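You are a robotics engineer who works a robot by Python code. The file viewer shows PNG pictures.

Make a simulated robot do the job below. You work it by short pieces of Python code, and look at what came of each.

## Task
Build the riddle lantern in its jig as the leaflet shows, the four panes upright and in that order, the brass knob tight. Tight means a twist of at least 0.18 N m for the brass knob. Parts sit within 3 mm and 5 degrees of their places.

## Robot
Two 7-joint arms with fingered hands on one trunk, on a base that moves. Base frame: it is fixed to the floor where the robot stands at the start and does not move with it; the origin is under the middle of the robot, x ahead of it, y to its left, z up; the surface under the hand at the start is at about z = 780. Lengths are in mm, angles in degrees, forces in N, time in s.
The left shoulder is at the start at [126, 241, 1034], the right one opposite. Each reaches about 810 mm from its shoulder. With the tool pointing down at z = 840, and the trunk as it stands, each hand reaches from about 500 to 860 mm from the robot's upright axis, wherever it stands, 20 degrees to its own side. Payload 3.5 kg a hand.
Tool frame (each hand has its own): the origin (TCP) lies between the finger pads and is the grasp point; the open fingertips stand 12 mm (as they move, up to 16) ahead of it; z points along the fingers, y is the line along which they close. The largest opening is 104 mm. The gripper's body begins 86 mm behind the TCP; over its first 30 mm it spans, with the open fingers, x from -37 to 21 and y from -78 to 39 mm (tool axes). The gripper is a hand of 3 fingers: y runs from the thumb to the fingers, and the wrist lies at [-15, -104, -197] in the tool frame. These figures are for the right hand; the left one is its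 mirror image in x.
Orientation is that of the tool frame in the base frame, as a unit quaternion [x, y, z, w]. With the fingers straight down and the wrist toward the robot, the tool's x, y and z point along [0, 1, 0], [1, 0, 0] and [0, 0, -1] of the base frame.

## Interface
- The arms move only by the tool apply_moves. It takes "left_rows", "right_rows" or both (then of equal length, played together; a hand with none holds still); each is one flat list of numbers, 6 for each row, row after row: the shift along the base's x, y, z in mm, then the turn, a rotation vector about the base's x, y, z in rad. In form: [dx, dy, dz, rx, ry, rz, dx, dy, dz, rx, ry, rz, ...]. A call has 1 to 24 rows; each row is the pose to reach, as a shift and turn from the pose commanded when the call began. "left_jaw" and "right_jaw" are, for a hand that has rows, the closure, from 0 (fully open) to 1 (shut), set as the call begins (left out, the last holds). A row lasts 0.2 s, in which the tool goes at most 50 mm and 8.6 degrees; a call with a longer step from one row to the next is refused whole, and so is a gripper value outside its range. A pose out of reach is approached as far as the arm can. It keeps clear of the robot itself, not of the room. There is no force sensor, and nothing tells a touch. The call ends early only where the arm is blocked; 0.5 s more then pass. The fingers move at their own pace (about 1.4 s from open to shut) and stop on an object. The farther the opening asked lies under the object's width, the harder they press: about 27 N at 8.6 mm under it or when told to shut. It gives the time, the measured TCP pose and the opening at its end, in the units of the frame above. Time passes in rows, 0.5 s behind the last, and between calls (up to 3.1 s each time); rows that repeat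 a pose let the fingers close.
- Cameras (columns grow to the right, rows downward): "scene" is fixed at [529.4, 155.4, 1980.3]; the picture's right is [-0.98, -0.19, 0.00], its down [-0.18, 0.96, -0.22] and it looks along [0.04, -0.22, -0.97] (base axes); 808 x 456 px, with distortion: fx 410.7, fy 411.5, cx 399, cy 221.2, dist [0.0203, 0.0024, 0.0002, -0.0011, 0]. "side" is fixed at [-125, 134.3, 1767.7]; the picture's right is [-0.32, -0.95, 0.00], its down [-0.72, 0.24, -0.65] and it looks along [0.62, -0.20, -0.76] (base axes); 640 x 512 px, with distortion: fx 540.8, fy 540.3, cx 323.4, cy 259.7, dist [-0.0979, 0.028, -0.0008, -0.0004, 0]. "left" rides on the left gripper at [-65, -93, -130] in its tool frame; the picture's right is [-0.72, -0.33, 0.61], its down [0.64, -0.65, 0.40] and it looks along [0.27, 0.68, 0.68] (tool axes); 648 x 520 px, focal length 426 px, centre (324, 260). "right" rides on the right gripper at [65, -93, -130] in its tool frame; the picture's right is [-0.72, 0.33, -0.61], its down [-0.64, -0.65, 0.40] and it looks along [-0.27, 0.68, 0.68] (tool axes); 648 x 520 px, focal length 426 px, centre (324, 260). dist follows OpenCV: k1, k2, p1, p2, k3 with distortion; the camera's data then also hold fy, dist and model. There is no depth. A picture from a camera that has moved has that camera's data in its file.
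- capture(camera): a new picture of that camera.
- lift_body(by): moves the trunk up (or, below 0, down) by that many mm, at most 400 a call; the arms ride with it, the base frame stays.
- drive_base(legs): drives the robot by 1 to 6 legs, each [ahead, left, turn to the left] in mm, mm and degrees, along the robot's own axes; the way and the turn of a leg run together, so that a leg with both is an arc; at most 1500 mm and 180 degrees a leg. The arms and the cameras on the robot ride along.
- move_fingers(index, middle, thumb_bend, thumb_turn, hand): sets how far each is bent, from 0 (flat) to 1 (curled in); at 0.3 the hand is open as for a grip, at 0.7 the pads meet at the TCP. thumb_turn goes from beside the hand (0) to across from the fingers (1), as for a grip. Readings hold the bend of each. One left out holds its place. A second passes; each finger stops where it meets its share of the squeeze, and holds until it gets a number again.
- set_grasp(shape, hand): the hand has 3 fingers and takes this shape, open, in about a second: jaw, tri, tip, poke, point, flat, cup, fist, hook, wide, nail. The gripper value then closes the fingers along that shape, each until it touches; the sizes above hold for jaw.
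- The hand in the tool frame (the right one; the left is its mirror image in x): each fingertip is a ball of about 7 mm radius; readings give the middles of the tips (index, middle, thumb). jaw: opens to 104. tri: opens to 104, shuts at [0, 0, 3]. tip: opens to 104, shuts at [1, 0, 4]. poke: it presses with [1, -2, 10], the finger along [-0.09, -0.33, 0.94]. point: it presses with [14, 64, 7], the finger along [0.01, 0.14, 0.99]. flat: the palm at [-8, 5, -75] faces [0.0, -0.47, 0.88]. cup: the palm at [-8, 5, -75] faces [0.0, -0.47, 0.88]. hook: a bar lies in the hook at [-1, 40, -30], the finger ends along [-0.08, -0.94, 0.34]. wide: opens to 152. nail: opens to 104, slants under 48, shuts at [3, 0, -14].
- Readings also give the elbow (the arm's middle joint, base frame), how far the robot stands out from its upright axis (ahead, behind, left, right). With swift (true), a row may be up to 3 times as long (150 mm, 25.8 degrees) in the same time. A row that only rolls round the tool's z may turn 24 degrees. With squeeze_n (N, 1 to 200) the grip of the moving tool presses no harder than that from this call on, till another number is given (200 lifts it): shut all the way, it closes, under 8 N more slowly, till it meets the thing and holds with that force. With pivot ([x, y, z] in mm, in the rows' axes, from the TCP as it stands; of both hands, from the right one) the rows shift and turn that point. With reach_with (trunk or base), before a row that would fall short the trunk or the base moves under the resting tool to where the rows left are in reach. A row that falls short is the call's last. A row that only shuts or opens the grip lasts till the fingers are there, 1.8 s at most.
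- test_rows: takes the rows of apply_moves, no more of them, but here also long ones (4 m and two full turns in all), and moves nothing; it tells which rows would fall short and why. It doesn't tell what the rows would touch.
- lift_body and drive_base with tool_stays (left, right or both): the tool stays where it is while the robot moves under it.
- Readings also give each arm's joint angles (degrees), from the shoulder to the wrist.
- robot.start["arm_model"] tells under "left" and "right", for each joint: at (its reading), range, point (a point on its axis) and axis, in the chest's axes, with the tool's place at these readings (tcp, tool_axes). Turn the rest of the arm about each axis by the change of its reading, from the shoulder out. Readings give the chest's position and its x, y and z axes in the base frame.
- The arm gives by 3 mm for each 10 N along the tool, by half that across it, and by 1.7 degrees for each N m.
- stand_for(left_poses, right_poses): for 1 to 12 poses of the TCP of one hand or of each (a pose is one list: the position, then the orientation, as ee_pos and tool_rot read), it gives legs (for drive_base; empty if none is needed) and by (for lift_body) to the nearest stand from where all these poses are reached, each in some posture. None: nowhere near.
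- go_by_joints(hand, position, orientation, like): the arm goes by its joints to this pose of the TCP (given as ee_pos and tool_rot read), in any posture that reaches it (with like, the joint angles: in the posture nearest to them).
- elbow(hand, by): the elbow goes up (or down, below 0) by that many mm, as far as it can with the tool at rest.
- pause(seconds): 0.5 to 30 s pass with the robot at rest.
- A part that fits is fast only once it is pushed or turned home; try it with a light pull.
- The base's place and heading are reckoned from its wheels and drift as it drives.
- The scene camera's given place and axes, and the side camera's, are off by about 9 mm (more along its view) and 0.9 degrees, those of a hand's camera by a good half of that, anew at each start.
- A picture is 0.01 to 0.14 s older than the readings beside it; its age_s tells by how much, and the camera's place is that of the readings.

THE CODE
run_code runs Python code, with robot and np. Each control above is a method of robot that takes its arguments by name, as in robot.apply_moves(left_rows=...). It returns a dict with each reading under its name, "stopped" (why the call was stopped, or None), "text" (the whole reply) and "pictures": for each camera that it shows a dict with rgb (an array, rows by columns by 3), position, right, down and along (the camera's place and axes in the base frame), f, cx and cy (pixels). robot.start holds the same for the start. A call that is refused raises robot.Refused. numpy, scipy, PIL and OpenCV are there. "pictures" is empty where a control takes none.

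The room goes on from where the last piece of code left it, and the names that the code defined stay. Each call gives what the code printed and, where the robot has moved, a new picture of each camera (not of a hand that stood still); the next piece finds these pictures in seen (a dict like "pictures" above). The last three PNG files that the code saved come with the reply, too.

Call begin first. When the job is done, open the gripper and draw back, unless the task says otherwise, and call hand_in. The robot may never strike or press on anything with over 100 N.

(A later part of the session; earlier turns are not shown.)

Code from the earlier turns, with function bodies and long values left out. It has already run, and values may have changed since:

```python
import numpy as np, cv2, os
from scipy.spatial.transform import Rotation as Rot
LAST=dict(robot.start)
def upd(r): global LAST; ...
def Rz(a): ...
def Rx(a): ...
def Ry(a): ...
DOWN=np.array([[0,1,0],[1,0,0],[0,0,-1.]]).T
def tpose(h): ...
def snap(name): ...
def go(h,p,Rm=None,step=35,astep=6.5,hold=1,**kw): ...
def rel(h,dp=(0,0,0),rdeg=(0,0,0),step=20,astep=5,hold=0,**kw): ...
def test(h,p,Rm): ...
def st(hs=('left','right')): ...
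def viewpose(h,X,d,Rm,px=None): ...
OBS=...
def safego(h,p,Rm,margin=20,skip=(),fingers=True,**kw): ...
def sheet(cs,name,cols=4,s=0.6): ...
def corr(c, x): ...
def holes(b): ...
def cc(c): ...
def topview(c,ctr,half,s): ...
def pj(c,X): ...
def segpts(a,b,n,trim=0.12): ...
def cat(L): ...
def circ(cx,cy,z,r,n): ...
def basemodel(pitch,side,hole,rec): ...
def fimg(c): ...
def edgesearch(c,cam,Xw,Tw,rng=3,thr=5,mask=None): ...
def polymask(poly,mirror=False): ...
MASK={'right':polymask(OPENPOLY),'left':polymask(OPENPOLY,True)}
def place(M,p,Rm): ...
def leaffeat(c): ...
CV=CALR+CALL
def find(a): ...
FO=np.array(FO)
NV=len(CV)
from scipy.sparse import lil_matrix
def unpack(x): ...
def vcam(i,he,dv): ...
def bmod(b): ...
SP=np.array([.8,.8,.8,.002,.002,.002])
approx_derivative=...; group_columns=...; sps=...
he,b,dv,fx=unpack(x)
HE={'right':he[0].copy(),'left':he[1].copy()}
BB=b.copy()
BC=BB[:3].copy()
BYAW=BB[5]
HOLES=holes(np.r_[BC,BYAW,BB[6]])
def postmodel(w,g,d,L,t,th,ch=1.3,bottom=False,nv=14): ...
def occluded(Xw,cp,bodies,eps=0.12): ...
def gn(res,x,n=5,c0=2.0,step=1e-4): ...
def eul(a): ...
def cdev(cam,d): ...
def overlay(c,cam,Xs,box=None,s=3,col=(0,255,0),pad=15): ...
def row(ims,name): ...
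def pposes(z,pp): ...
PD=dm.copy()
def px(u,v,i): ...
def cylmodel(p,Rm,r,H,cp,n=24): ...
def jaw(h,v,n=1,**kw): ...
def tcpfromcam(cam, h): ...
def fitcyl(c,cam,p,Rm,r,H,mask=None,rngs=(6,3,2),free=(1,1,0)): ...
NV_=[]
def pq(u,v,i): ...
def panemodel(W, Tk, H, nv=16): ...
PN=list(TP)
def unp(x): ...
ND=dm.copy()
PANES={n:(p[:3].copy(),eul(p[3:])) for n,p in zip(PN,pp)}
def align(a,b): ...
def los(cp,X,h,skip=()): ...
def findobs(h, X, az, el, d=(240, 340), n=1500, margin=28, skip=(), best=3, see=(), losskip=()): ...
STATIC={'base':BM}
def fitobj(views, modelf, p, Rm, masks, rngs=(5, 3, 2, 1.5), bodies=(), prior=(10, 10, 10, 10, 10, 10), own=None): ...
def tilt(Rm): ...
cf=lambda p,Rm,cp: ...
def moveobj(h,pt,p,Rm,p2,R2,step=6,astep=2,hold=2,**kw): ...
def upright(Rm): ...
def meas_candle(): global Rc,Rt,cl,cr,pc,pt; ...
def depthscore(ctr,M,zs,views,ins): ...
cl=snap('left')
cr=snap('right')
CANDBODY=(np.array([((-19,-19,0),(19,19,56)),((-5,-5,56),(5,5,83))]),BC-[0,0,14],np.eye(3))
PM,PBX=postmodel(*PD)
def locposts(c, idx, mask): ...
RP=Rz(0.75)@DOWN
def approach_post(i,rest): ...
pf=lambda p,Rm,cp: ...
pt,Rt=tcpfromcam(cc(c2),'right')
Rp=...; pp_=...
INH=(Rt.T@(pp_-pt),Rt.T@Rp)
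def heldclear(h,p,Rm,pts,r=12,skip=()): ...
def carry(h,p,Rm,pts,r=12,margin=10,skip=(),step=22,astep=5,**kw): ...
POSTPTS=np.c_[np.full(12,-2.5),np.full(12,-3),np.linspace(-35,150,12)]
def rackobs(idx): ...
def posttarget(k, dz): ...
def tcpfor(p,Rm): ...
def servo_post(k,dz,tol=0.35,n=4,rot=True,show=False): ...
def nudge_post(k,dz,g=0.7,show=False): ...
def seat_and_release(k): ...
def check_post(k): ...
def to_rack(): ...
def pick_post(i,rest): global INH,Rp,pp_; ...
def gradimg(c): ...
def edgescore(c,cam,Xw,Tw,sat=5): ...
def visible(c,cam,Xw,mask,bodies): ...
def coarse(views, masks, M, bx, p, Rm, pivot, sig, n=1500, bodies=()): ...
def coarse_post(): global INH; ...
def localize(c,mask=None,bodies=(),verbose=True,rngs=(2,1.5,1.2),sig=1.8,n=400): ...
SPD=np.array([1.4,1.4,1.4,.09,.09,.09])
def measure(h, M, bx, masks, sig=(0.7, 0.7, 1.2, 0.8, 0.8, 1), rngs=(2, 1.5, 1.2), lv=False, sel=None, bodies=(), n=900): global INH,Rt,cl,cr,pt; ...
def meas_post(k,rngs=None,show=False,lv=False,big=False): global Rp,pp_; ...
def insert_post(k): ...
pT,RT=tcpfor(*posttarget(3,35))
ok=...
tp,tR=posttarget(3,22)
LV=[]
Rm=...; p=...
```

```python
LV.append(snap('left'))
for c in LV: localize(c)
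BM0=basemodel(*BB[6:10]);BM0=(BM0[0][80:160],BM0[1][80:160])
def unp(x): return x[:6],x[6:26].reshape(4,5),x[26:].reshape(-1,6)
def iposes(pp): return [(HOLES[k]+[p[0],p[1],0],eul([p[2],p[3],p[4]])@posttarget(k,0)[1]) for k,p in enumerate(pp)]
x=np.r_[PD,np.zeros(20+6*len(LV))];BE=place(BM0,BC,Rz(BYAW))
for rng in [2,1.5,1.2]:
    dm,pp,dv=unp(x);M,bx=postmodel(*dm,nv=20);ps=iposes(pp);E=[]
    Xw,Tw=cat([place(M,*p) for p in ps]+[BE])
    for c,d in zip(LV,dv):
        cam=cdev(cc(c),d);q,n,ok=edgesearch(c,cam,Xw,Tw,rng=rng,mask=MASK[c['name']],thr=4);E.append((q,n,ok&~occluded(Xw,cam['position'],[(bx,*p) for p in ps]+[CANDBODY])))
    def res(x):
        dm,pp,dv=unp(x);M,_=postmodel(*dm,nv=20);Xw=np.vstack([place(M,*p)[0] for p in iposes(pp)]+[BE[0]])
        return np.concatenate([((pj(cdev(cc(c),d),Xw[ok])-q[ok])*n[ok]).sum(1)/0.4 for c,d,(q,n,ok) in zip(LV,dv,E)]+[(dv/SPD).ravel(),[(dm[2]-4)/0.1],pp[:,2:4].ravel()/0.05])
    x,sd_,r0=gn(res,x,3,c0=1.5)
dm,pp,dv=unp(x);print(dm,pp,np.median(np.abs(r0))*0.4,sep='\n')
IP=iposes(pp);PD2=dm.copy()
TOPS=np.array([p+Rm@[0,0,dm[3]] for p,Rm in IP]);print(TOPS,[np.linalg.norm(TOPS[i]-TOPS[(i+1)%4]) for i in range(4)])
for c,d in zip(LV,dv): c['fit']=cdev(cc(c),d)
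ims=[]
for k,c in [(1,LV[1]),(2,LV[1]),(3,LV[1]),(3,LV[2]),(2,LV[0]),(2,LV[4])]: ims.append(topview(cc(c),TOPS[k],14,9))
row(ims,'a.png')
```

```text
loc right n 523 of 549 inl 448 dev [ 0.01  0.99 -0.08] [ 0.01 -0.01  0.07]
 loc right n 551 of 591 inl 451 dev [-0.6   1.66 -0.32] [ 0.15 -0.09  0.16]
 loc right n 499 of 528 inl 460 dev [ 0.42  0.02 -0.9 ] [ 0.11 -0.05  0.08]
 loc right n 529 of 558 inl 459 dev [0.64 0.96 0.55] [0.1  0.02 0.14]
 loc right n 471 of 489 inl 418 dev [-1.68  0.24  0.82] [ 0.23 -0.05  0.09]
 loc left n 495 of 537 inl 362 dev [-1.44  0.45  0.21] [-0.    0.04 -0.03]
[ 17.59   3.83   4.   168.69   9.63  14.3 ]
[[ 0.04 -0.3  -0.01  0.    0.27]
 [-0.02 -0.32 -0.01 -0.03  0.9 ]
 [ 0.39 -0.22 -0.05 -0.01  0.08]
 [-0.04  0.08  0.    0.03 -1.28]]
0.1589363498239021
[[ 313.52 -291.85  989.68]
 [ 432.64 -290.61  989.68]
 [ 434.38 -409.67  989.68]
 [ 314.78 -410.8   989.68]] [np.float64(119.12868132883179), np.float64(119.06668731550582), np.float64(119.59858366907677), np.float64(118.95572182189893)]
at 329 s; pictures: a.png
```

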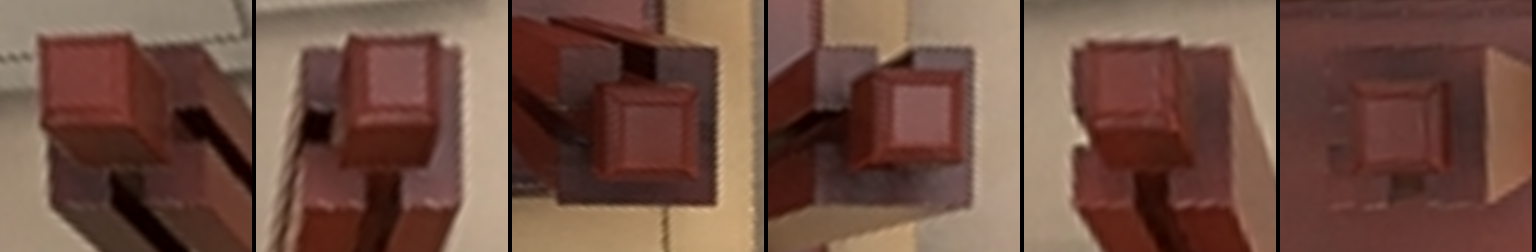

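```python
for c in CV: c.pop('fit',None)
def unpack(x): return x[:12].reshape(2,6),x[12:22],x[22:22+6*NV].reshape(NV,6),x[22+6*NV:].reshape(-1,3)
x=np.r_[HE['right'],HE['left'],BB,np.zeros(6*NV),fx.ravel()]
for it,rng in enumerate([3,2,1.5]):
    he,b,dv,fx_=unpack(x);M=bmod(b);E=[edgesearch(CV[i],vcam(i,he,dv),*M,rng=rng,mask=MASK[CV[i]['name']]) for i in range(NV)]
    def res(x,sp=False):
        he,b,dv,fx=unpack(x);M=bmod(b);o=[np.array([(b[6]-120)/0.02,b[3]/.02,b[4]/.02])];dep=[list(range(22))]*3
        for i in range(NV):
            cam=vcam(i,he,dv);q,n,ok=E[i];r1=((pj(cam,M[0][ok])-q[ok])*n[ok]).sum(1)/0.4
            f=FO[FO[:,0]==i];r2=((pj(cam,fx[f[:,1].astype(int)])-f[:,2:])/0.35).ravel() if len(f) else np.zeros(0)
            o+=[r1,r2,dv[i]/SP]
            if sp:
                base=list(range(22))+list(range(22+6*i,28+6*i))
                dep+=[base]*len(r1)+[base+list(range(22+6*NV+3*int(k),25+6*NV+3*int(k))) for k in f[:,1] for _ in (0,1)]+[base]*6
        return dep if sp else np.concatenate(o)
    dep=res(x,True);Js=lil_matrix((len(dep),len(x)))
    for r_,d_ in enumerate(dep):Js[r_,d_]=1
    grp=group_columns(Js)
    for k in range(6):
        r0=res(x);Jm=approx_derivative(res,x,method='2-point',abs_step=1e-6,sparsity=(Js,grp),f0=r0)
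        w=1/(1+(r0/2.0)**2) if (it or k>1) else 1/np.sqrt(1+(r0/2.0)**2);w[:3]=1
        A=(Jm.T@sps.diags(w)@Jm).toarray();x=x-np.linalg.solve(A+1e-6*np.eye(len(x)),Jm.T@(w*r0))
he,b,dv,fx_=unpack(x);print(he[:,:3],np.degrees(he[:,3:]),b,np.sqrt((dv[:,:3]**2).mean()),sep='\n')
HE={'right':he[0].copy(),'left':he[1].copy()};BB=b.copy();BB[3:5]=0
BM=bmod(BB);BC=BB[:3].copy();BYAW=BB[5];HOLES=holes(np.r_[BC,BYAW,BB[6]])
BASEBODY=(np.array([((-80,-80,-20),(80,80,-0.3))]),BC,Rz(BYAW));CANDBODY=(CANDBODY[0],BC-[0,0,14],np.eye(3))
for c in LV: c.pop('fit',None)
BM0=basemodel(*BB[6:10]);BM0=(BM0[0][80:160],BM0[1][80:160]);BE=place(BM0,BC,Rz(BYAW))
PD=np.array([17.7,3.85,4,169.8,9.7,14.3]);PM,PBX=postmodel(*PD,nv=20)
STATIC={'base':BE};STATIC.update({'p%d'%k:place(PM,*posttarget(k,0)) for k in range(4)});SBODIES=[CANDBODY]+[(PBX,*posttarget(k,0)) for k in range(4)]
def fitposts(views,pp0,dims=False):
    global IP,TOPS,STATIC,SBODIES,PPP
    for c in views: localize(c,verbose=False,mask=c.get('mask'))
    unp=lambda x:(x[:6],x[6:26].reshape(4,5),x[26:].reshape(-1,6))
    x=np.r_[PD,pp0.ravel(),np.zeros(6*len(views))]
    for rng in [2,1.5,1.2]:
        dm,pp,dv=unp(x);M,bx=postmodel(*dm,nv=20);ps=iposes(pp);E=[]
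        Xw,Tw=cat([place(M,*p) for p in ps]+[BE])
        for c,d in zip(views,dv):
            cam=cdev(cc(c),d);q,n,ok=edgesearch(c,cam,Xw,Tw,rng=rng,mask=c.get('mask',MASK[c['name']]),thr=4);E.append((q,n,ok&~occluded(Xw,cam['position'],[(bx,*p) for p in ps]+[CANDBODY]+XBODIES)))
        def res(x):
            dm,pp,dv=unp(x);M,_=postmodel(*dm,nv=20);Xw=np.vstack([place(M,*p)[0] for p in iposes(pp)]+[BE[0]])
            return np.concatenate([((pj(cdev(cc(c),d),Xw[ok])-q[ok])*n[ok]).sum(1)/0.4 for c,d,(q,n,ok) in zip(views,dv,E)]+[(dv/SPD).ravel(),(dm-PD)/([1,1,.01,1,1,1] if dims else .003),pp[:,2:4].ravel()/0.1,pp[:,:2].ravel()/0.2])
        x,sd_,r0=gn(res,x,3,c0=1.5)
    dm,pp,dv=unp(x);print(dm,pp,np.median(np.abs(r0))*0.4,sep='\n');IP=iposes(pp);PPP=pp
    TOPS=np.array([p+Rm@[0,0,dm[3]] for p,Rm in IP])
    for c,d in zip(views,dv): c['fit']=cdev(cc(c),d)
    STATIC.update({'p%d'%k:place(PM,*IP[k]) for k in range(4)});SBODIES=[CANDBODY]+[(PBX,*p) for p in IP]+XBODIES
XBODIES=[]
fitposts(LV,pp,True);print(TOPS,[cc(c)['position']-corr(c,HE[c['name']])['position'] for c in LV])
```

```text
[[ 1.91  0.24 12.6 ]
 [-0.32  1.53  1.39]]
[[-0.04  0.07 -0.13]
 [-0.03  0.13  0.11]]
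[ 373.57 -350.88  820.77    0.01   -0.      0.6   120.    159.84   10.53   39.2 ]
0.5742421667138283
[ 17.7    3.85   4.   169.63   9.69  14.38]
[[ 0.02 -0.29 -0.01 -0.    0.27]
 [-0.05 -0.31 -0.01 -0.03  0.9 ]
 [ 0.36 -0.19 -0.05 -0.    0.09]
 [-0.04  0.09  0.01  0.02 -1.28]]
0.15621320994829613
[[ 312.96 -291.76  990.4 ]
 [ 432.8  -290.53  990.4 ]
 [ 434.54 -410.3   990.4 ]
 [ 314.22 -411.44  990.4 ]] [array([-0.09,  0.37, -0.28]), array([-0.37,  1.59, -0.83]), array([ 0.49, -0.27, -1.46]), array([ 0.53,  0.63, -0.28]), array([-1.26, -0.32,  0.04]), array([-1.91,  0.21, -1.22])]
at 329 s; pictures: none, as the robot has not moved
```

```python
for c in NV_: c.pop('fit',None)
def unp(x): return x[:3],x[3:27].reshape(4,6),x[27:].reshape(-1,6)
x=np.r_[ND,np.array([np.r_[PANES[n][0],Rot.from_matrix(PANES[n][1]).as_euler('xyz',degrees=True)] for n in PN]).ravel(),np.zeros(6*len(NV_))]
for rng in [2.5,1.5,1.2]:
    dm,pp,dv=unp(x);M,bx=panemodel(*dm);ps=[(p[:3],eul(p[3:])) for p in pp];E=[]
    Xw,Tw=cat([place(M,*p) for p in ps])
    for c,d in zip(NV_,dv):
        cam=cdev(cc(c),d);q,n,ok=edgesearch(c,cam,Xw,Tw,rng=rng,mask=MASK['right']);E.append((q,n,ok&(Xw[:,2]>815)&~occluded(Xw,cam['position'],[(bx,*p) for p in ps])))
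    def res(x):
        dm,pp,dv=unp(x);M,_=panemodel(*dm);Xw=np.vstack([place(M,p[:3],eul(p[3:]))[0] for p in pp])
        return np.concatenate([((pj(cdev(cc(c),d),Xw[ok])-q[ok])*n[ok]).sum(1)/0.4 for c,d,(q,n,ok) in zip(NV_,dv,E)]+[(dv/SPD).ravel()*3,[(dm[2]-168)/0.1]])
    x,sd_,r0=gn(res,x,3)
dm,pp,dv=unp(x);print(dm,pp,sep='\n');ND=dm.copy();PANES={n:(p[:3].copy(),eul(p[3:])) for n,p in zip(PN,pp)}
NM,NBX=panemodel(*ND)
def locpanes(c,names,mask):
    global STATIC,SBODIES
    s0,b0=STATIC,SBODIES;STATIC={}
    for n in names:
        Xw,Tw=place(NM,*PANES[n]);k=Xw[:,2]>818;STATIC[n]=(Xw[k],Tw[k])
    SBODIES=[(NBX,*PANES[n]) for n in names]
    try: localize(c,mask)
    finally: STATIC,SBODIES=s0,b0
def paneobs(names):
    OBS.pop('panes',None)
    for n in PN: OBS.pop('pane_'+n,None)
    for n in names: p=PANES[n][0];OBS['pane_'+n]=(tuple(p-[55,4,170]),tuple(p+[55,4,1]))
paneobs(PN)
NARROWR=[(648,150),(480,132),(450,158),(375,198),(322,250),(292,305),(298,325),(335,345),(372,330),(358,372),(280,372),(255,395),(258,435),(320,468),(400,485),(440,462),(580,395),(600,440),(648,520)]
MASKN=polymask(NARROWR)
def approach_pane(n,rest,depth=16):
    p0,R0_=PANES[n];Rg=R0_@Rz(90)@DOWN;tgt=p0+R0_@[0,0,-depth]-Rg@[-2.5,-1.0,0]
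    print(test('right',tgt,Rg)[:100])
    if not safego('right',tgt+[0,0,90],Rg,fingers=False): return False
    go('right',tgt+[0,0,45],Rg,step=15,hold=2)
    c=snap('right');locpanes(c,rest,MASKN);pt,Rt=tcpfromcam(cc(c),'right');print('above',pt-tgt)
    moveobj('right',pt,pt,Rt,tgt,Rg,step=10)
    for k in range(2):
        c=snap('right');locpanes(c,rest,MASKN);pt,Rt=tcpfromcam(cc(c),'right');e=pt-tgt;print('at',e,np.degrees(Rot.from_matrix(Rt@Rg.T).as_rotvec()))
        if abs(e[1])<0.8 and abs(e[0])<1.5 or k: break
        moveobj('right',pt,pt,Rt,tgt,Rg)
    tips=np.array(LAST['right_fingertips'])@Rt.T+pt
    row([overlay(c,cc(c),[c['locpts'],tips],box=(0,100,560,520),s=1.8)],'a.png');return True
safego('right',[420,-560,1110],Rz(75)@DOWN);jaw('right',0.72,n=2)
approach_pane('blue',PN);st(['right'])
```

```text
[108.65   2.69 168.  ]
[[ 354.66 -537.78  955.35   -1.09   -0.13    0.56]
 [ 355.42 -598.04  955.32   -1.02   -0.08    0.55]
 [ 356.13 -658.28  955.07   -1.      0.04    0.53]
 [ 356.79 -725.21  954.53    1.23   -0.05    0.73]]
  residual right [ 0.9  -1.66 -2.1 ] [ 0.03  0.11 -0.3 ]
right gap 28.8 tips [[6.2, 17.4, 3.1], [-11.4, 20.1, 3.0], [0.4, -16.3, 1.9]] bend [0.63, 0.6, 0.6, 1.0]
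every row is in reach
right fingertips at the last pose, as now bent (base frame): [[515.0, -439.0, 
 loc right n 118 of 119 inl 102 dev [-1.75 -1.04  0.52] [-0.03  0.08 -0.05]
above [-1.84 -0.4  44.71]
 loc right n 109 of 112 inl 94 dev [-0.4  -0.35 -0.67] [ 0.05  0.02 -0.09]
at [-0.8  -0.18  0.18] [ 0.07  0.02 -0.03]
right T [ 354.8  -596.42  939.3 ] rpy [-0.3   0.98 90.51] gap 30.7 q [79.8, 59.4, -102.9, 93.8, 118.9, -49.1, -74.4] elb [ 152.63 -828.14 1257.5 ]
at 338 s; pictures: scene, right, side, a.png
```

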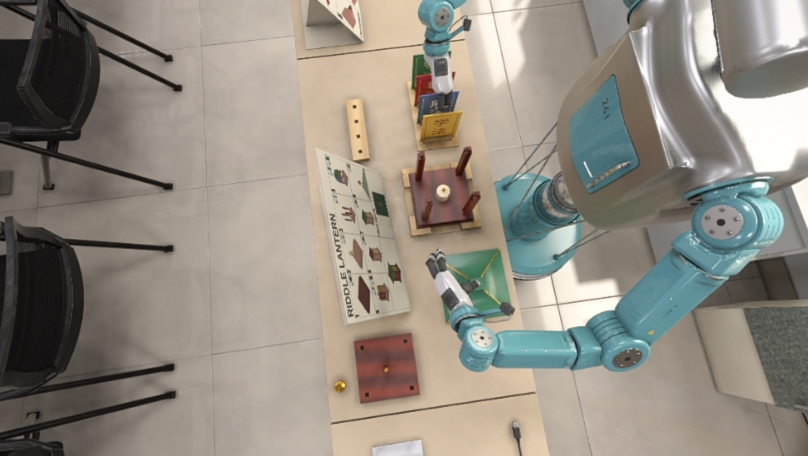

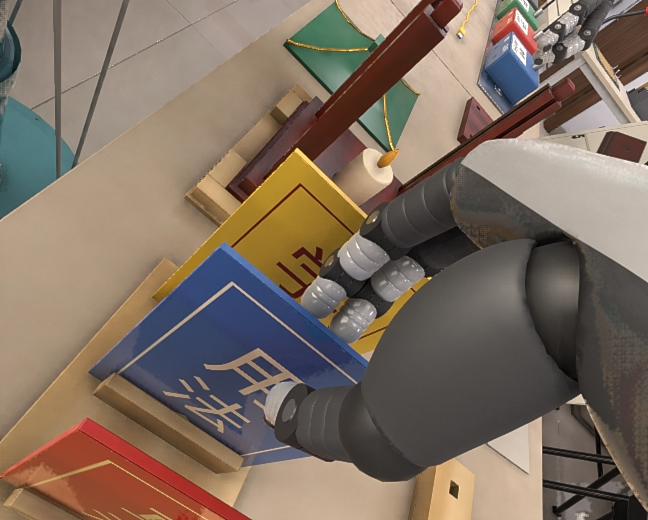

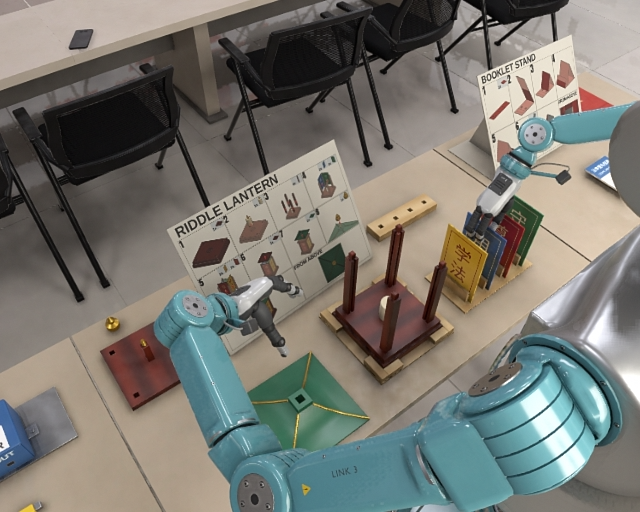

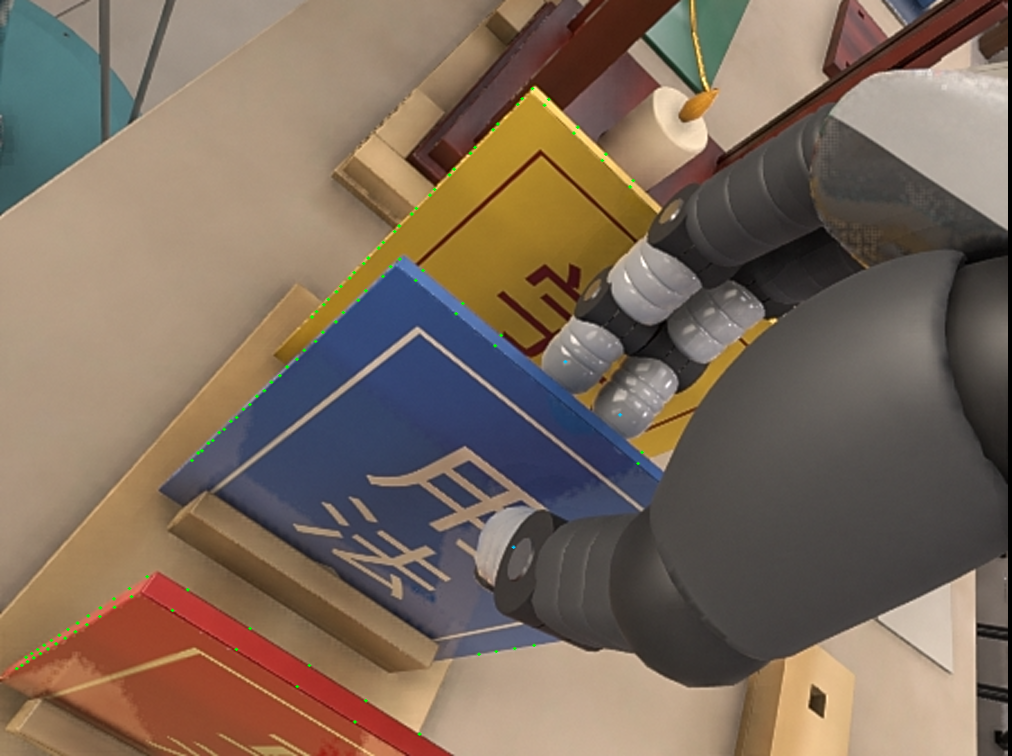

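```python
PINCHR=[(648,150),(480,132),(448,160),(368,212),(310,268),(283,330),(292,348),(272,362),(270,395),(300,425),(385,462),(440,440),(580,385),(600,440),(648,520)]
MASKP=polymask(PINCHR)
nf=lambda p,Rm,cp:place(NM,p,Rm)
def grip_pane(n,depth=16):
    global INH
    jaw('right',1.0,n=6,squeeze_n=6);jaw('right',1.0,n=4,squeeze_n=18)
    c1=snap('right')
    rel('right',(0,0,36),step=4,hold=1);rel('right',(0,0,24),step=12,hold=1);c2=snap('right');print(LAST['right_fingertips'])
    c2['fit']=corr(c2,HE['right']);pt,Rt=tcpfromcam(cc(c2),'right')
    p,Rm=coarse([c2],[MASKP],NM,NBX,pt+Rt@[-2.5,-1,-depth],Rt@DOWN.T@Rz(-90),pt,(1,1,1,2.5,1,2),n=2000)
    p,Rm=fitobj([c2],nf,p,Rm,[MASKP],rngs=(3,2,1.5),own=NBX,prior=(3,3,1,3,3,3))
    INH=(Rt.T@(p-pt),Rt.T@Rm);print(INH[0],Rot.from_matrix(Rm).as_euler('xyz',degrees=True),'in tool',Rot.from_matrix(INH[1]@(DOWN.T@Rz(-90)).T).as_euler('xyz',degrees=True))
    row([overlay(c2,cc(c2),[nf(p,Rm,0)[0][fitobj.E[0][2]]],box=(50,200,450,500),s=2.5)],'a.png')
grip_pane('blue')
```

```text
right gap 1.9 tips [[6.2, 5.2, 3.1], [-10.5, 4.4, 4.5], [0.3, -8.5, 2.2]] bend [0.71, 0.71, 0.68, 1.0]
right gap 0.0 tips [[6.3, 3.7, 2.7], [-12.0, 4.5, 3.2], [-0.1, -7.4, 2.0]] bend [0.71, 0.71, 0.69, 1.0]
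[[5.5, 4.5, 3.1], [-9.1, 3.7, 4.0], [1.1, -7.5, 1.3]]
 coarse [-0.19 -0.19  0.01 -2.   -0.22 -2.16] score 1.00 from 0.70
 fit n [np.int64(64)] inl 60 sd [0.05 0.19 0.34 0.05 0.03 0.13]
[ -2.54  -0.24 -16.11] [-3.23 -0.52 -1.33] in tool [ 2.19 -0.31  1.87]
at 345 s; pictures: scene, right, side, a.png
```

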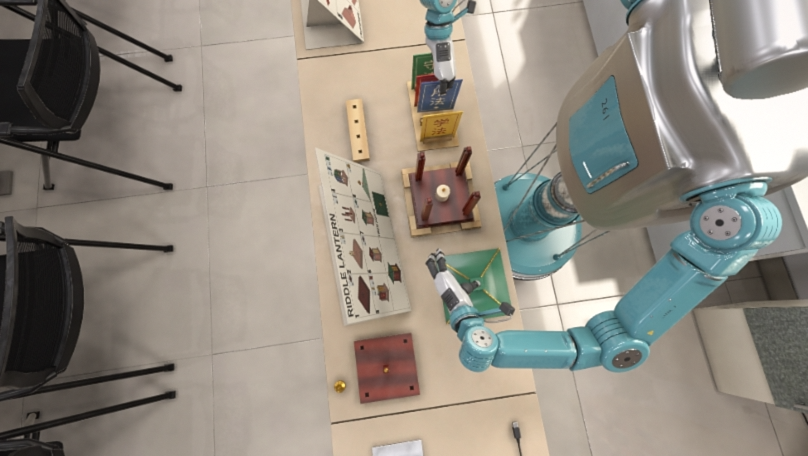

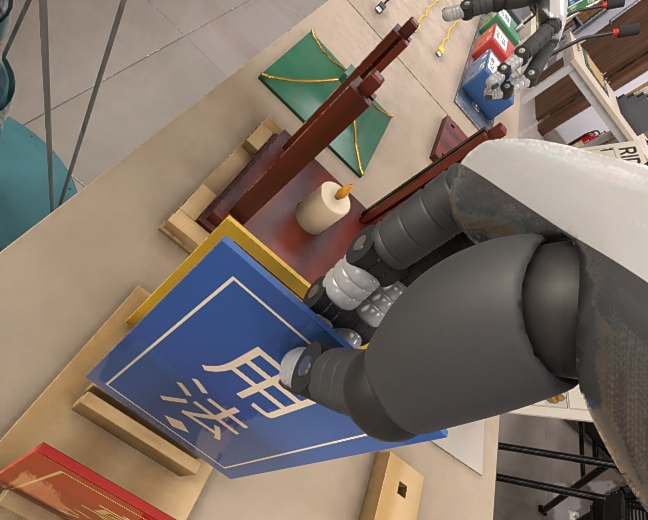

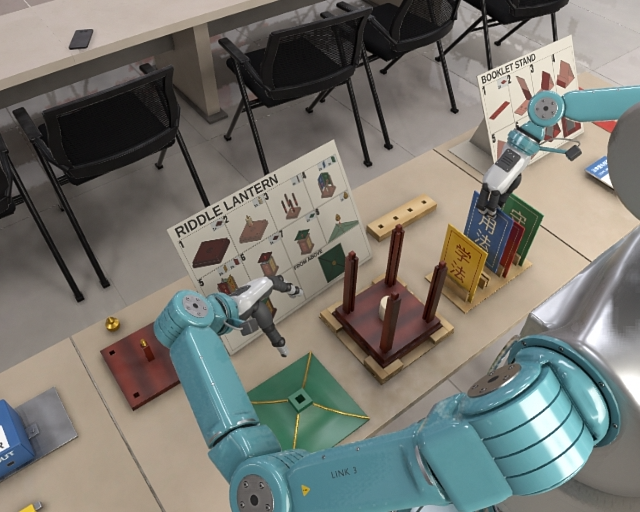

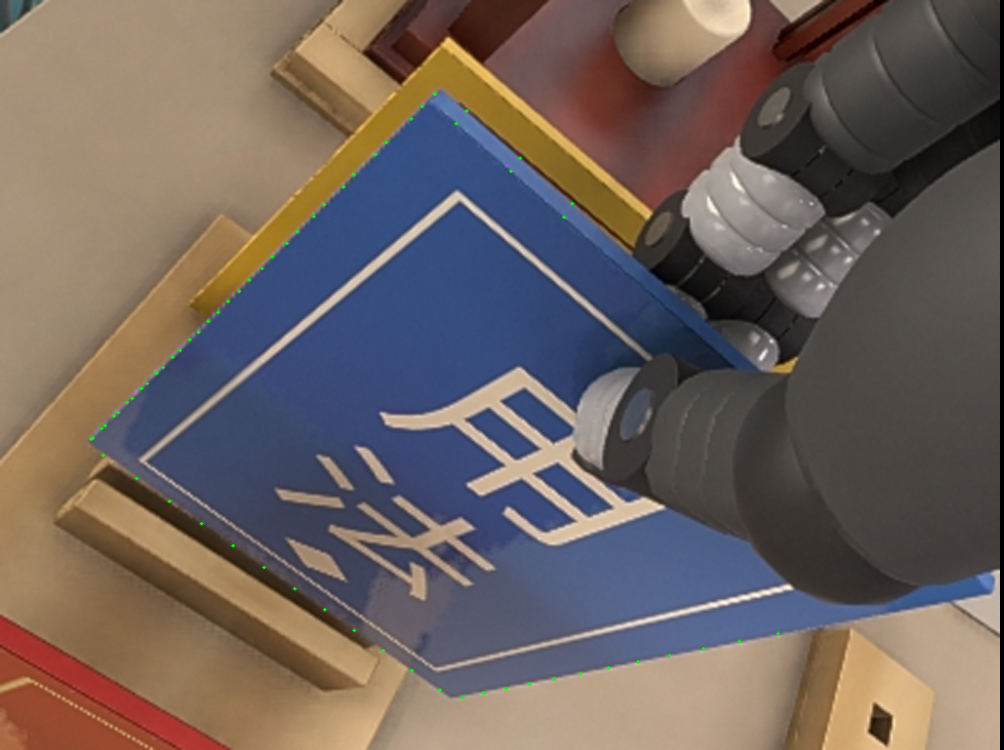

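```python
paneobs(['yellow','red','green'])
PANEPTS=np.array([[x_,-5*z_/150,z_] for x_ in (-52,-27,-2,23,48) for z_ in (-10,40,90,120,148)],float)
SIDE={'blue':(0,1),'green':(1,2),'yellow':(3,2),'red':(0,3)}
def panetarget(n,dz):
    # dz: height of the pane's lower edge over the posts' shoulders
    a,b=SIDE[n];A,B_=TOPS[a],TOPS[b];d=(B_-A)/np.linalg.norm(B_-A)
    ga=A+8*max([IP[a][1][:,0],IP[a][1][:,1]],key=lambda v:v@d);gb=B_+8*max([IP[b][1][:,0],IP[b][1][:,1]],key=lambda v:-v@d)
    d=gb-ga;yaw=np.degrees(np.arctan2(d[1],d[0]));m=(ga+gb)/2
    return m+[0,0,dz+ND[2]],Rz(yaw)
pT,RT=tcpfor(*panetarget('blue',40));print(pT,Rot.from_matrix(RT@DOWN.T).as_euler('xyz',degrees=True))
p,Rm=tpose('right')
safego('left',[330,-40,1060],Rz(-45)@DOWN)
ok=carry('right',[p[0],p[1],1190],Rm,PANEPTS,r=5) and carry('right',pT+[0,0,5],RT,PANEPTS,r=5,hold=2)
st()
OBS['tmp']=((300,-425,800),(450,-270,1010));OBS['tmp2']=((310,-300,950),(440,-235,1200))
O=findobs('left',TOPS[:2].mean(0)+[0,0,10],(100,140),(8,30),d=(230,340),n=4000,margin=22,see=[TOPS[0]-[10,0,60],TOPS[1]-[0,0,60],TOPS[0]+[0,0,60],TOPS[1]+[0,0,60]],losskip=('tmp','tmp2','ip0','ip1'))
OBS.pop('tmp');OBS.pop('tmp2')
```

```text
[ 370.24 -290.44 1182.31] [ 0.23 -2.2  92.37]
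left T [ 330.47  -39.78 1059.8 ] rpy [  0.06   0.1  -45.  ] gap 100.6 q [15.2, 65.8, -7.8, 122.3, 79.2, -70.2, -11.7] elb [  29.21  171.75 1188.2 ]
right T [ 370.29 -290.8  1189.1 ] rpy [ 0.09 -2.   92.6 ] gap 1.9 q [106.4, 18.7, -93.5, 88.2, 119.5, -55.6, -28.1] elb [ 268.63 -650.88 1370.8 ]
obs [ 342.83 -181.45  959.39] cam [ 196.04 -133.33 1036.29] cl 35.5 marg 30 rpy [-45.87 -28.22  -0.03] (np.float64(35.5), 'tmp2') every row is in reach left fingertips at the last pose, as now bent (base frame): [[432.0, -52.0, 98
obs [ 326.82 -155.76  964.47] cam [ 179.19 -108.27 1040.12] cl 52.1 marg 26 rpy [-34.17 -30.97 -10.71] (np.float64(52.1), 'tmp2') every row is in reach left fingertips at the last pose, as now bent (base frame): [[409.0, -43.0, 99
obs [ 317.84 -147.52  973.57] cam [ 170.81 -121.11 1059.93] cl 60.0 marg 17 rpy [-25.32 -27.34 -11.39] (np.float64(60.0), 'tmp2') every row is in reach left fingertips at the last pose, as now bent (base frame): [[400.0, -38.0, 10
1015 candidates
at 352 s; pictures: scene, right, left, side
```

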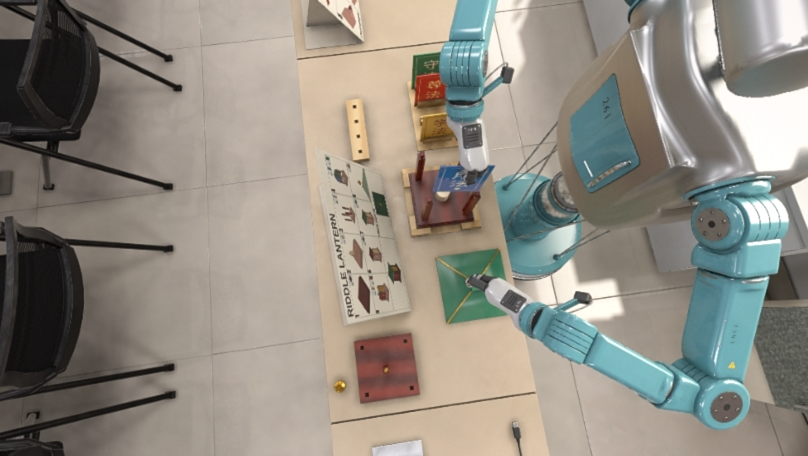

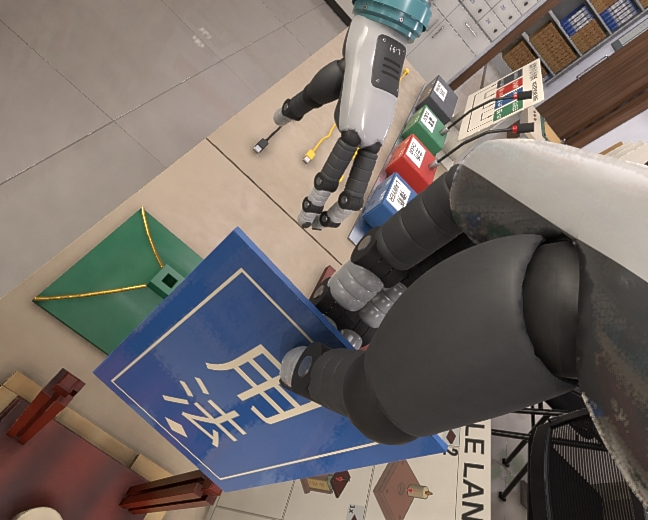

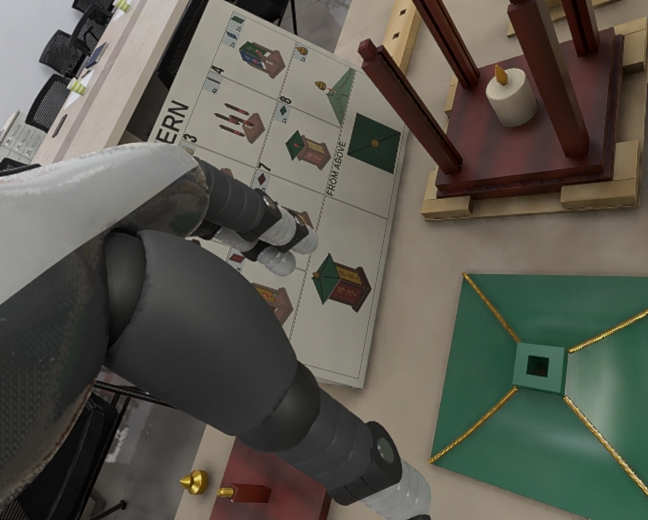

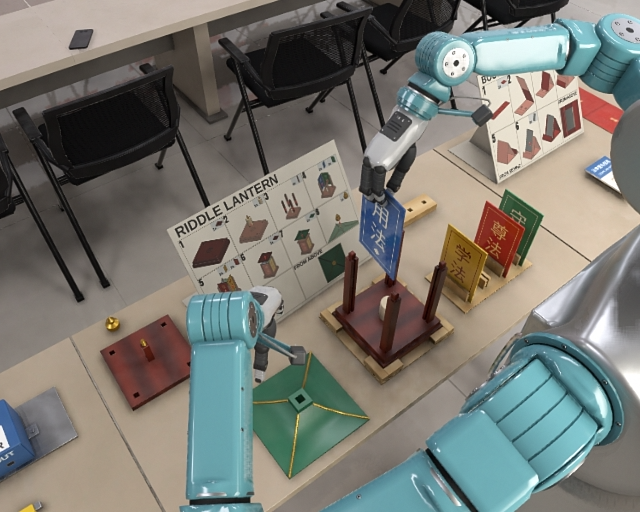

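```python
OBS_L3=O[0];safego('left',*OBS_L3,hold=2)
def inhand_pane(sig=(1,1,1,3,2,5),n=3000,show=False):
    global INH
    c2=snap('right');c2['fit']=corr(c2,HE['right']);pt,Rt=tcpfromcam(cc(c2),'right')
    p,Rm=coarse([c2],[MASKP],NM,NBX,pt+Rt@INH[0],Rt@INH[1],pt,sig,n=n)
    p,Rm=fitobj([c2],nf,p,Rm,[MASKP],rngs=(3,2,1.5),own=NBX,prior=(3,3,1,3,3,3))
    INH=(Rt.T@(p-pt),Rt.T@Rm);print(INH[0],'in tool',Rot.from_matrix(INH[1]@(DOWN.T@Rz(-90)).T).as_euler('xyz',degrees=True),LAST['right_fingertips'])
    if show: row([overlay(c2,cc(c2),[nf(p,Rm,0)[0][fitobj.E[0][2]]],box=(50,200,470,510),s=2)],'a.png')
inhand_pane();upd(robot.pause(seconds=4));inhand_pane(show=True)
```

```text
coarse [ 1.59 -0.69  1.52 -1.24  2.04 -2.01] score 0.93 from 0.35
 fit n [np.int64(66)] inl 58 sd [0.06 0.12 0.18 0.04 0.04 0.08]
[ -4.7    0.34 -16.41] in tool [3.92 1.42 4.  ] [[3.9, 5.0, 3.6], [-9.7, 3.4, 5.0], [-1.1, -9.0, 2.0]]
 coarse [-0.19  1.11 -0.98  0.01 -1.55 -1.64] score 0.95 from 0.48
 fit n [np.int64(66)] inl 53 sd [0.05 0.12 0.17 0.04 0.03 0.09]
[ -4.2    0.23 -16.49] in tool [ 3.79 -0.06  5.14] [[3.9, 5.0, 3.6], [-9.7, 3.4, 5.0], [-1.1, -9.0, 2.0]]
at 359 s; pictures: scene, left, side, a.png
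```

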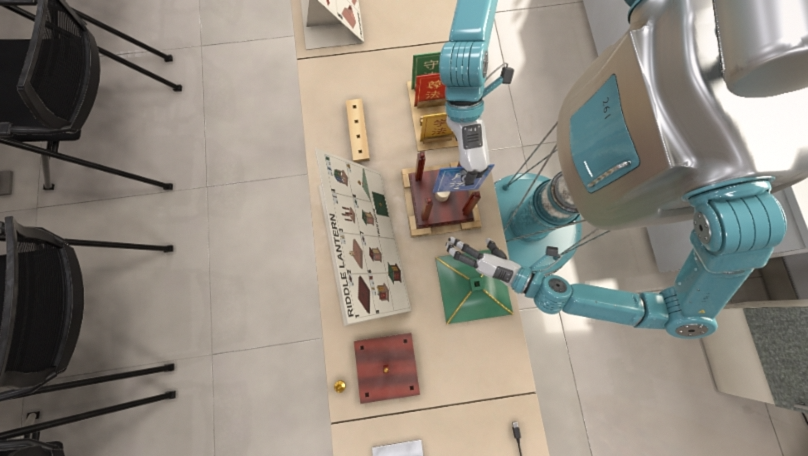

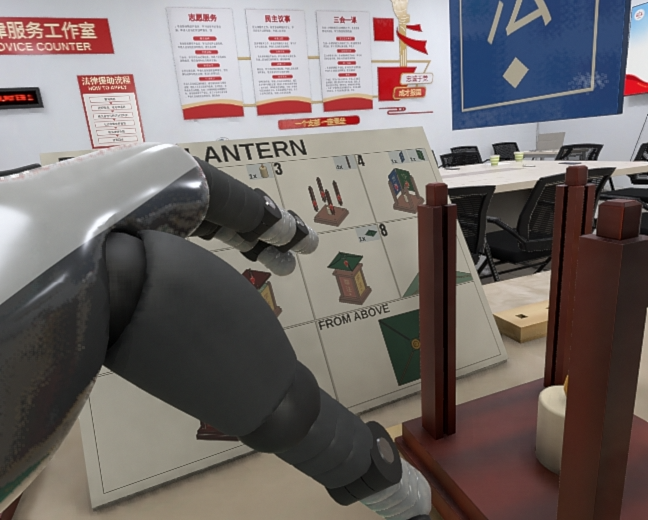

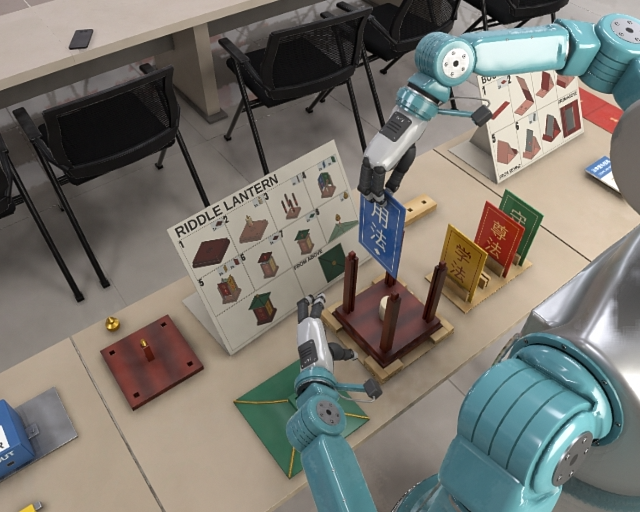

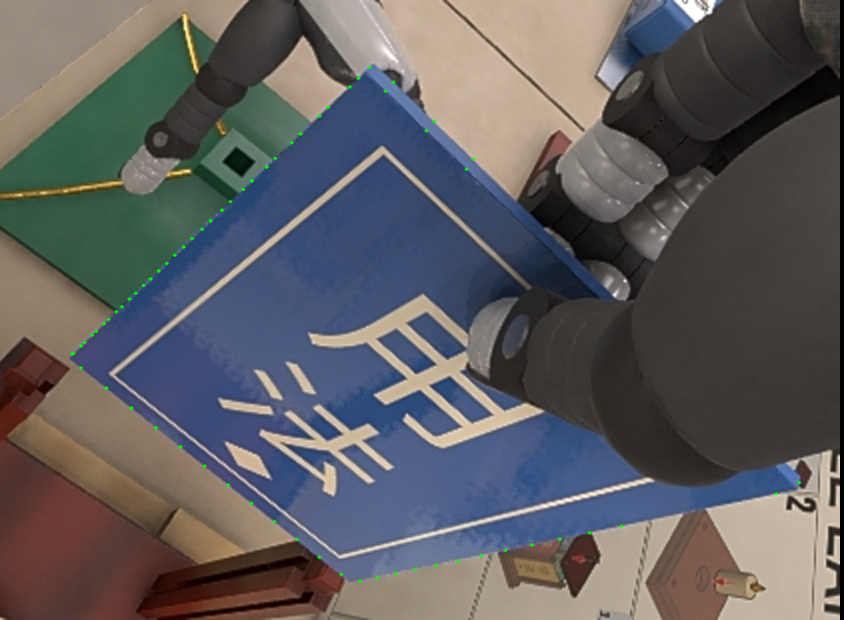

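```python
import io,contextlib
def quiet(f,*a,**k):
    with contextlib.redirect_stdout(io.StringIO()): return f(*a,**k)
def ih(): return np.r_[INH[0],Rot.from_matrix(INH[1]@(DOWN.T@Rz(-90)).T).as_euler('xyz',degrees=True),INH[0]+INH[1]@[0,0,-168]]
for i in range(8):
    upd(robot.pause(seconds=0.5 if i<5 else 3));quiet(inhand_pane,(.5,.5,.5,1,1,1.5),900);print(LAST['clock'],ih(),LAST['right_finger_gap'],LAST['right_bend'])
```

```text
359.2 [ -4.2    0.21 -16.53   3.79  -0.06   5.12  -3.39 -10.87 151.1 ] 0.8 [0.71, 0.71, 0.69, 1.0]
359.7 [ -4.22   0.22 -16.5    3.79  -0.06   5.13  -3.4  -10.86 151.13] 0.8 [0.71, 0.71, 0.69, 1.0]
360.2 [ -4.21   0.24 -16.51   3.8   -0.07   5.12  -3.42 -10.87 151.12] 0.8 [0.71, 0.71, 0.69, 1.0]
360.8 [ -4.21   0.24 -16.49   3.8   -0.06   5.12  -3.39 -10.86 151.14] 0.8 [0.71, 0.71, 0.69, 1.0]
361.3 [ -4.18   0.23 -16.51   3.79  -0.07   5.14  -3.4  -10.86 151.12] 0.8 [0.71, 0.71, 0.69, 1.0]
364.3 [ -3.42   0.95 -15.94   4.99  -0.83   3.9   -4.84 -13.78 151.4 ] 0.8 [0.71, 0.71, 0.69, 1.0]
367.3 [ -3.25   0.95 -16.09   5.13  -0.8    4.26  -4.47 -14.21 151.22] 0.6 [0.71, 0.71, 0.69, 1.0]
370.3 [ -2.98   0.45 -15.96   4.7   -0.25   3.15  -2.95 -13.34 151.47] 0.4 [0.71, 0.71, 0.69, 1.0]
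at 370 s; pictures: scene, side
```

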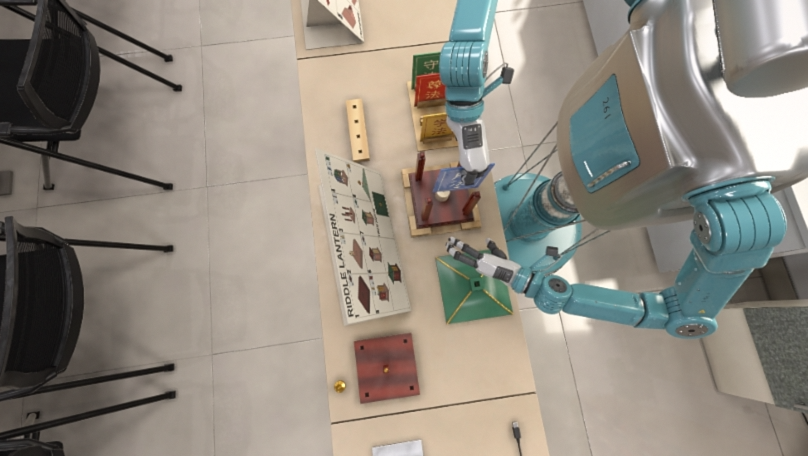

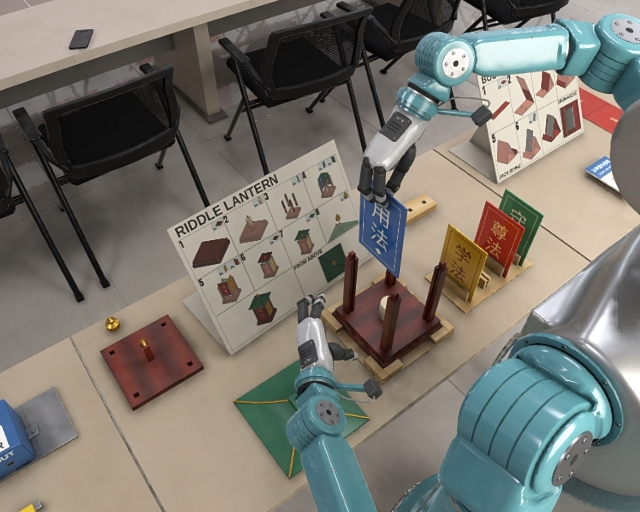

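```python
jaw('right',1.0,n=3,squeeze_n=200)
for i in range(9):
    upd(robot.pause(seconds=1.5));quiet(inhand_pane,(.7,.7,.7,1.5,1.5,2),1200);print(LAST['clock'],ih(),LAST['right_finger_gap'],LAST['right_bend'])
```

```text
right gap 0.0 tips [[4.5, 4.9, 2.4], [-10.8, 2.2, 3.4], [1.1, -6.6, 2.1]] bend [0.71, 0.71, 0.69, 1.0]
372.4 [ -3.03   1.02 -16.5    5.86  -1.     7.11  -3.81 -16.38 150.59] 0.0 [0.71, 0.71, 0.69, 1.0]
373.9 [ -3.01   0.97 -16.31   5.99  -1.74   7.41  -5.78 -17.06 150.69] 0.0 [0.71, 0.71, 0.69, 1.0]
375.4 [ -2.99   0.95 -16.34   5.98  -1.74   7.41  -5.76 -17.07 150.67] 0.0 [0.71, 0.71, 0.69, 1.0]
376.9 [ -3.2    0.75 -16.21   5.65  -0.65   4.36  -3.84 -15.87 150.96] 0.0 [0.71, 0.71, 0.69, 1.0]
378.4 [ -3.2    0.76 -16.18   5.65  -0.65   4.37  -3.84 -15.86 151.  ] 0.0 [0.71, 0.71, 0.69, 1.0]
379.9 [ -3.2    0.79 -16.15   5.65  -0.67   4.38  -3.88 -15.86 151.02] 0.0 [0.71, 0.71, 0.69, 1.0]
381.4 [ -3.2    0.77 -16.18   5.65  -0.66   4.37  -3.85 -15.87 150.99] 0.0 [0.71, 0.71, 0.69, 1.0]
382.9 [ -3.21   0.79 -16.14   5.65  -0.66   4.38  -3.86 -15.85 151.04] 0.0 [0.71, 0.71, 0.69, 1.0]
384.4 [ -3.2    0.79 -16.14   5.65  -0.66   4.39  -3.84 -15.85 151.04] 0.0 [0.71, 0.71, 0.69, 1.0]
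at 384 s; pictures: scene, side
```

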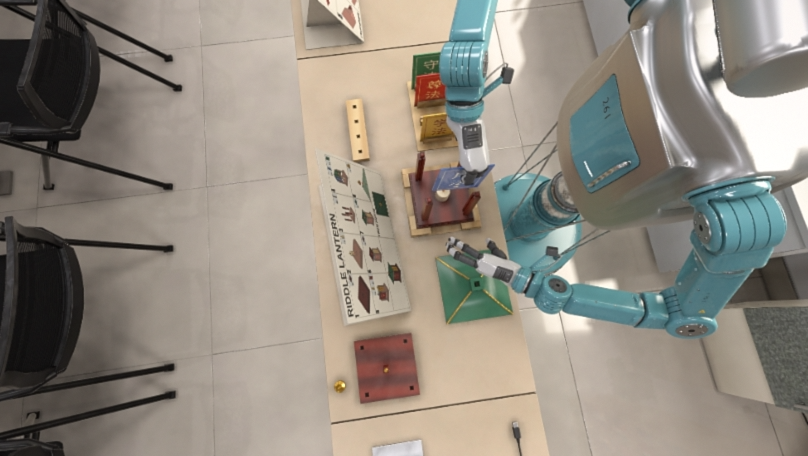

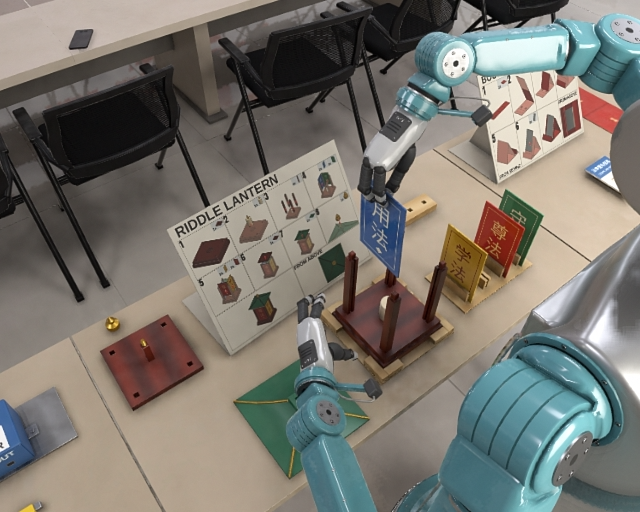

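```python
def paneerr(n,p,Rm):
    tp,tR=panetarget(n,0);o=tp-[0,0,ND[2]]
    if Rm[:,0]@tR[:,0]<0: Rm=Rm@Rz(180)
    cs=np.array([tR.T@(p+Rm@[s*54.5,0,-ND[2]]-o) for s in (-1,1)]);top=tR.T@(p-o)
    return cs,top
def meas_pane(n,show=False,lv=False,big=False):
    global pp_,Rp,CS,TOPE
    pp_,Rp=measure('right',NM,NBX,[MASK['left'],MASKP],lv=lv,**({'sig':(1,1,1.5,1.5,1.5,2.5),'n':2500} if big else {'sig':(.6,.6,.8,.7,.7,1.2),'n':1000}))
    CS,TOPE=paneerr(n,pp_,Rp)
    print('%.0f'%LAST['clock'],n,'thick',CS[:,1],'along %.2f'%CS[:,0].mean(),'h',CS[:,2],'top',TOPE[:2],'ih',ih()[3:6],measure.info)
    if show:
        Xw=place(NM,pp_,Rp)[0];ims=[]
        for c,e,es in zip((cl,cr),measure.E,measure.ES):
            for k in SIDE[n]:
                u,v=pj(cc(c),TOPS[k]+[0,0,8])[0].astype(int);u=int(np.clip(u,45,603));v=int(np.clip(v,45,475))
                ims.append(overlay(c,cc(c),[Xw[e[2]],measure.XS[es[2]]],box=(u-45,v-45,u+45,v+45),s=4))
        row(ims,'a.png')
def pane_to(n,dz,step=4,**kw):
    tp,tR=panetarget(n,dz)
    if Rp[:,0]@tR[:,0]<0: tR=tR@Rz(180)
    moveobj('right',pt,pp_,Rp,tp,tR,step=step,astep=1.5,hold=2);meas_pane(n,**kw)
meas_pane('blue',lv=True,big=True)
pane_to('blue',32);pane_to('blue',20,show=True)
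```

```text
loc left n 331 of 371 inl 284 dev [-0.91 -1.49 -0.87] [ 0.06  0.12 -0.21]
 loc right n 275 of 285 inl 239 dev [-0.49 -0.23 -0.79] [ 0.1  -0.01  0.15]
384 blue thick [ -7.56 -12.68] along 0.11 h [45.08 46.03] top [-0.84  0.83] ih [ 5.67 -0.68  4.63] n [28, 64] [333, 279] inl 0.86 sd [0.11 0.15 0.06]
386 blue thick [-0.11 -0.51] along -1.06 h [32.24 31.48] top [0.11 0.59] ih [ 5.78 -0.68  4.54] n [32, 63] [327, 172] inl 0.87 sd [0.12 0.16 0.07]
387 blue thick [0.12 0.11] along 0.50 h [19.36 19.75] top [-0.09 -0.46] ih [ 5.75 -0.72  4.81] n [33, 64] [302, 166] inl 0.91 sd [0.11 0.14 0.07]
at 387 s; pictures: scene, right, side, a.png
```

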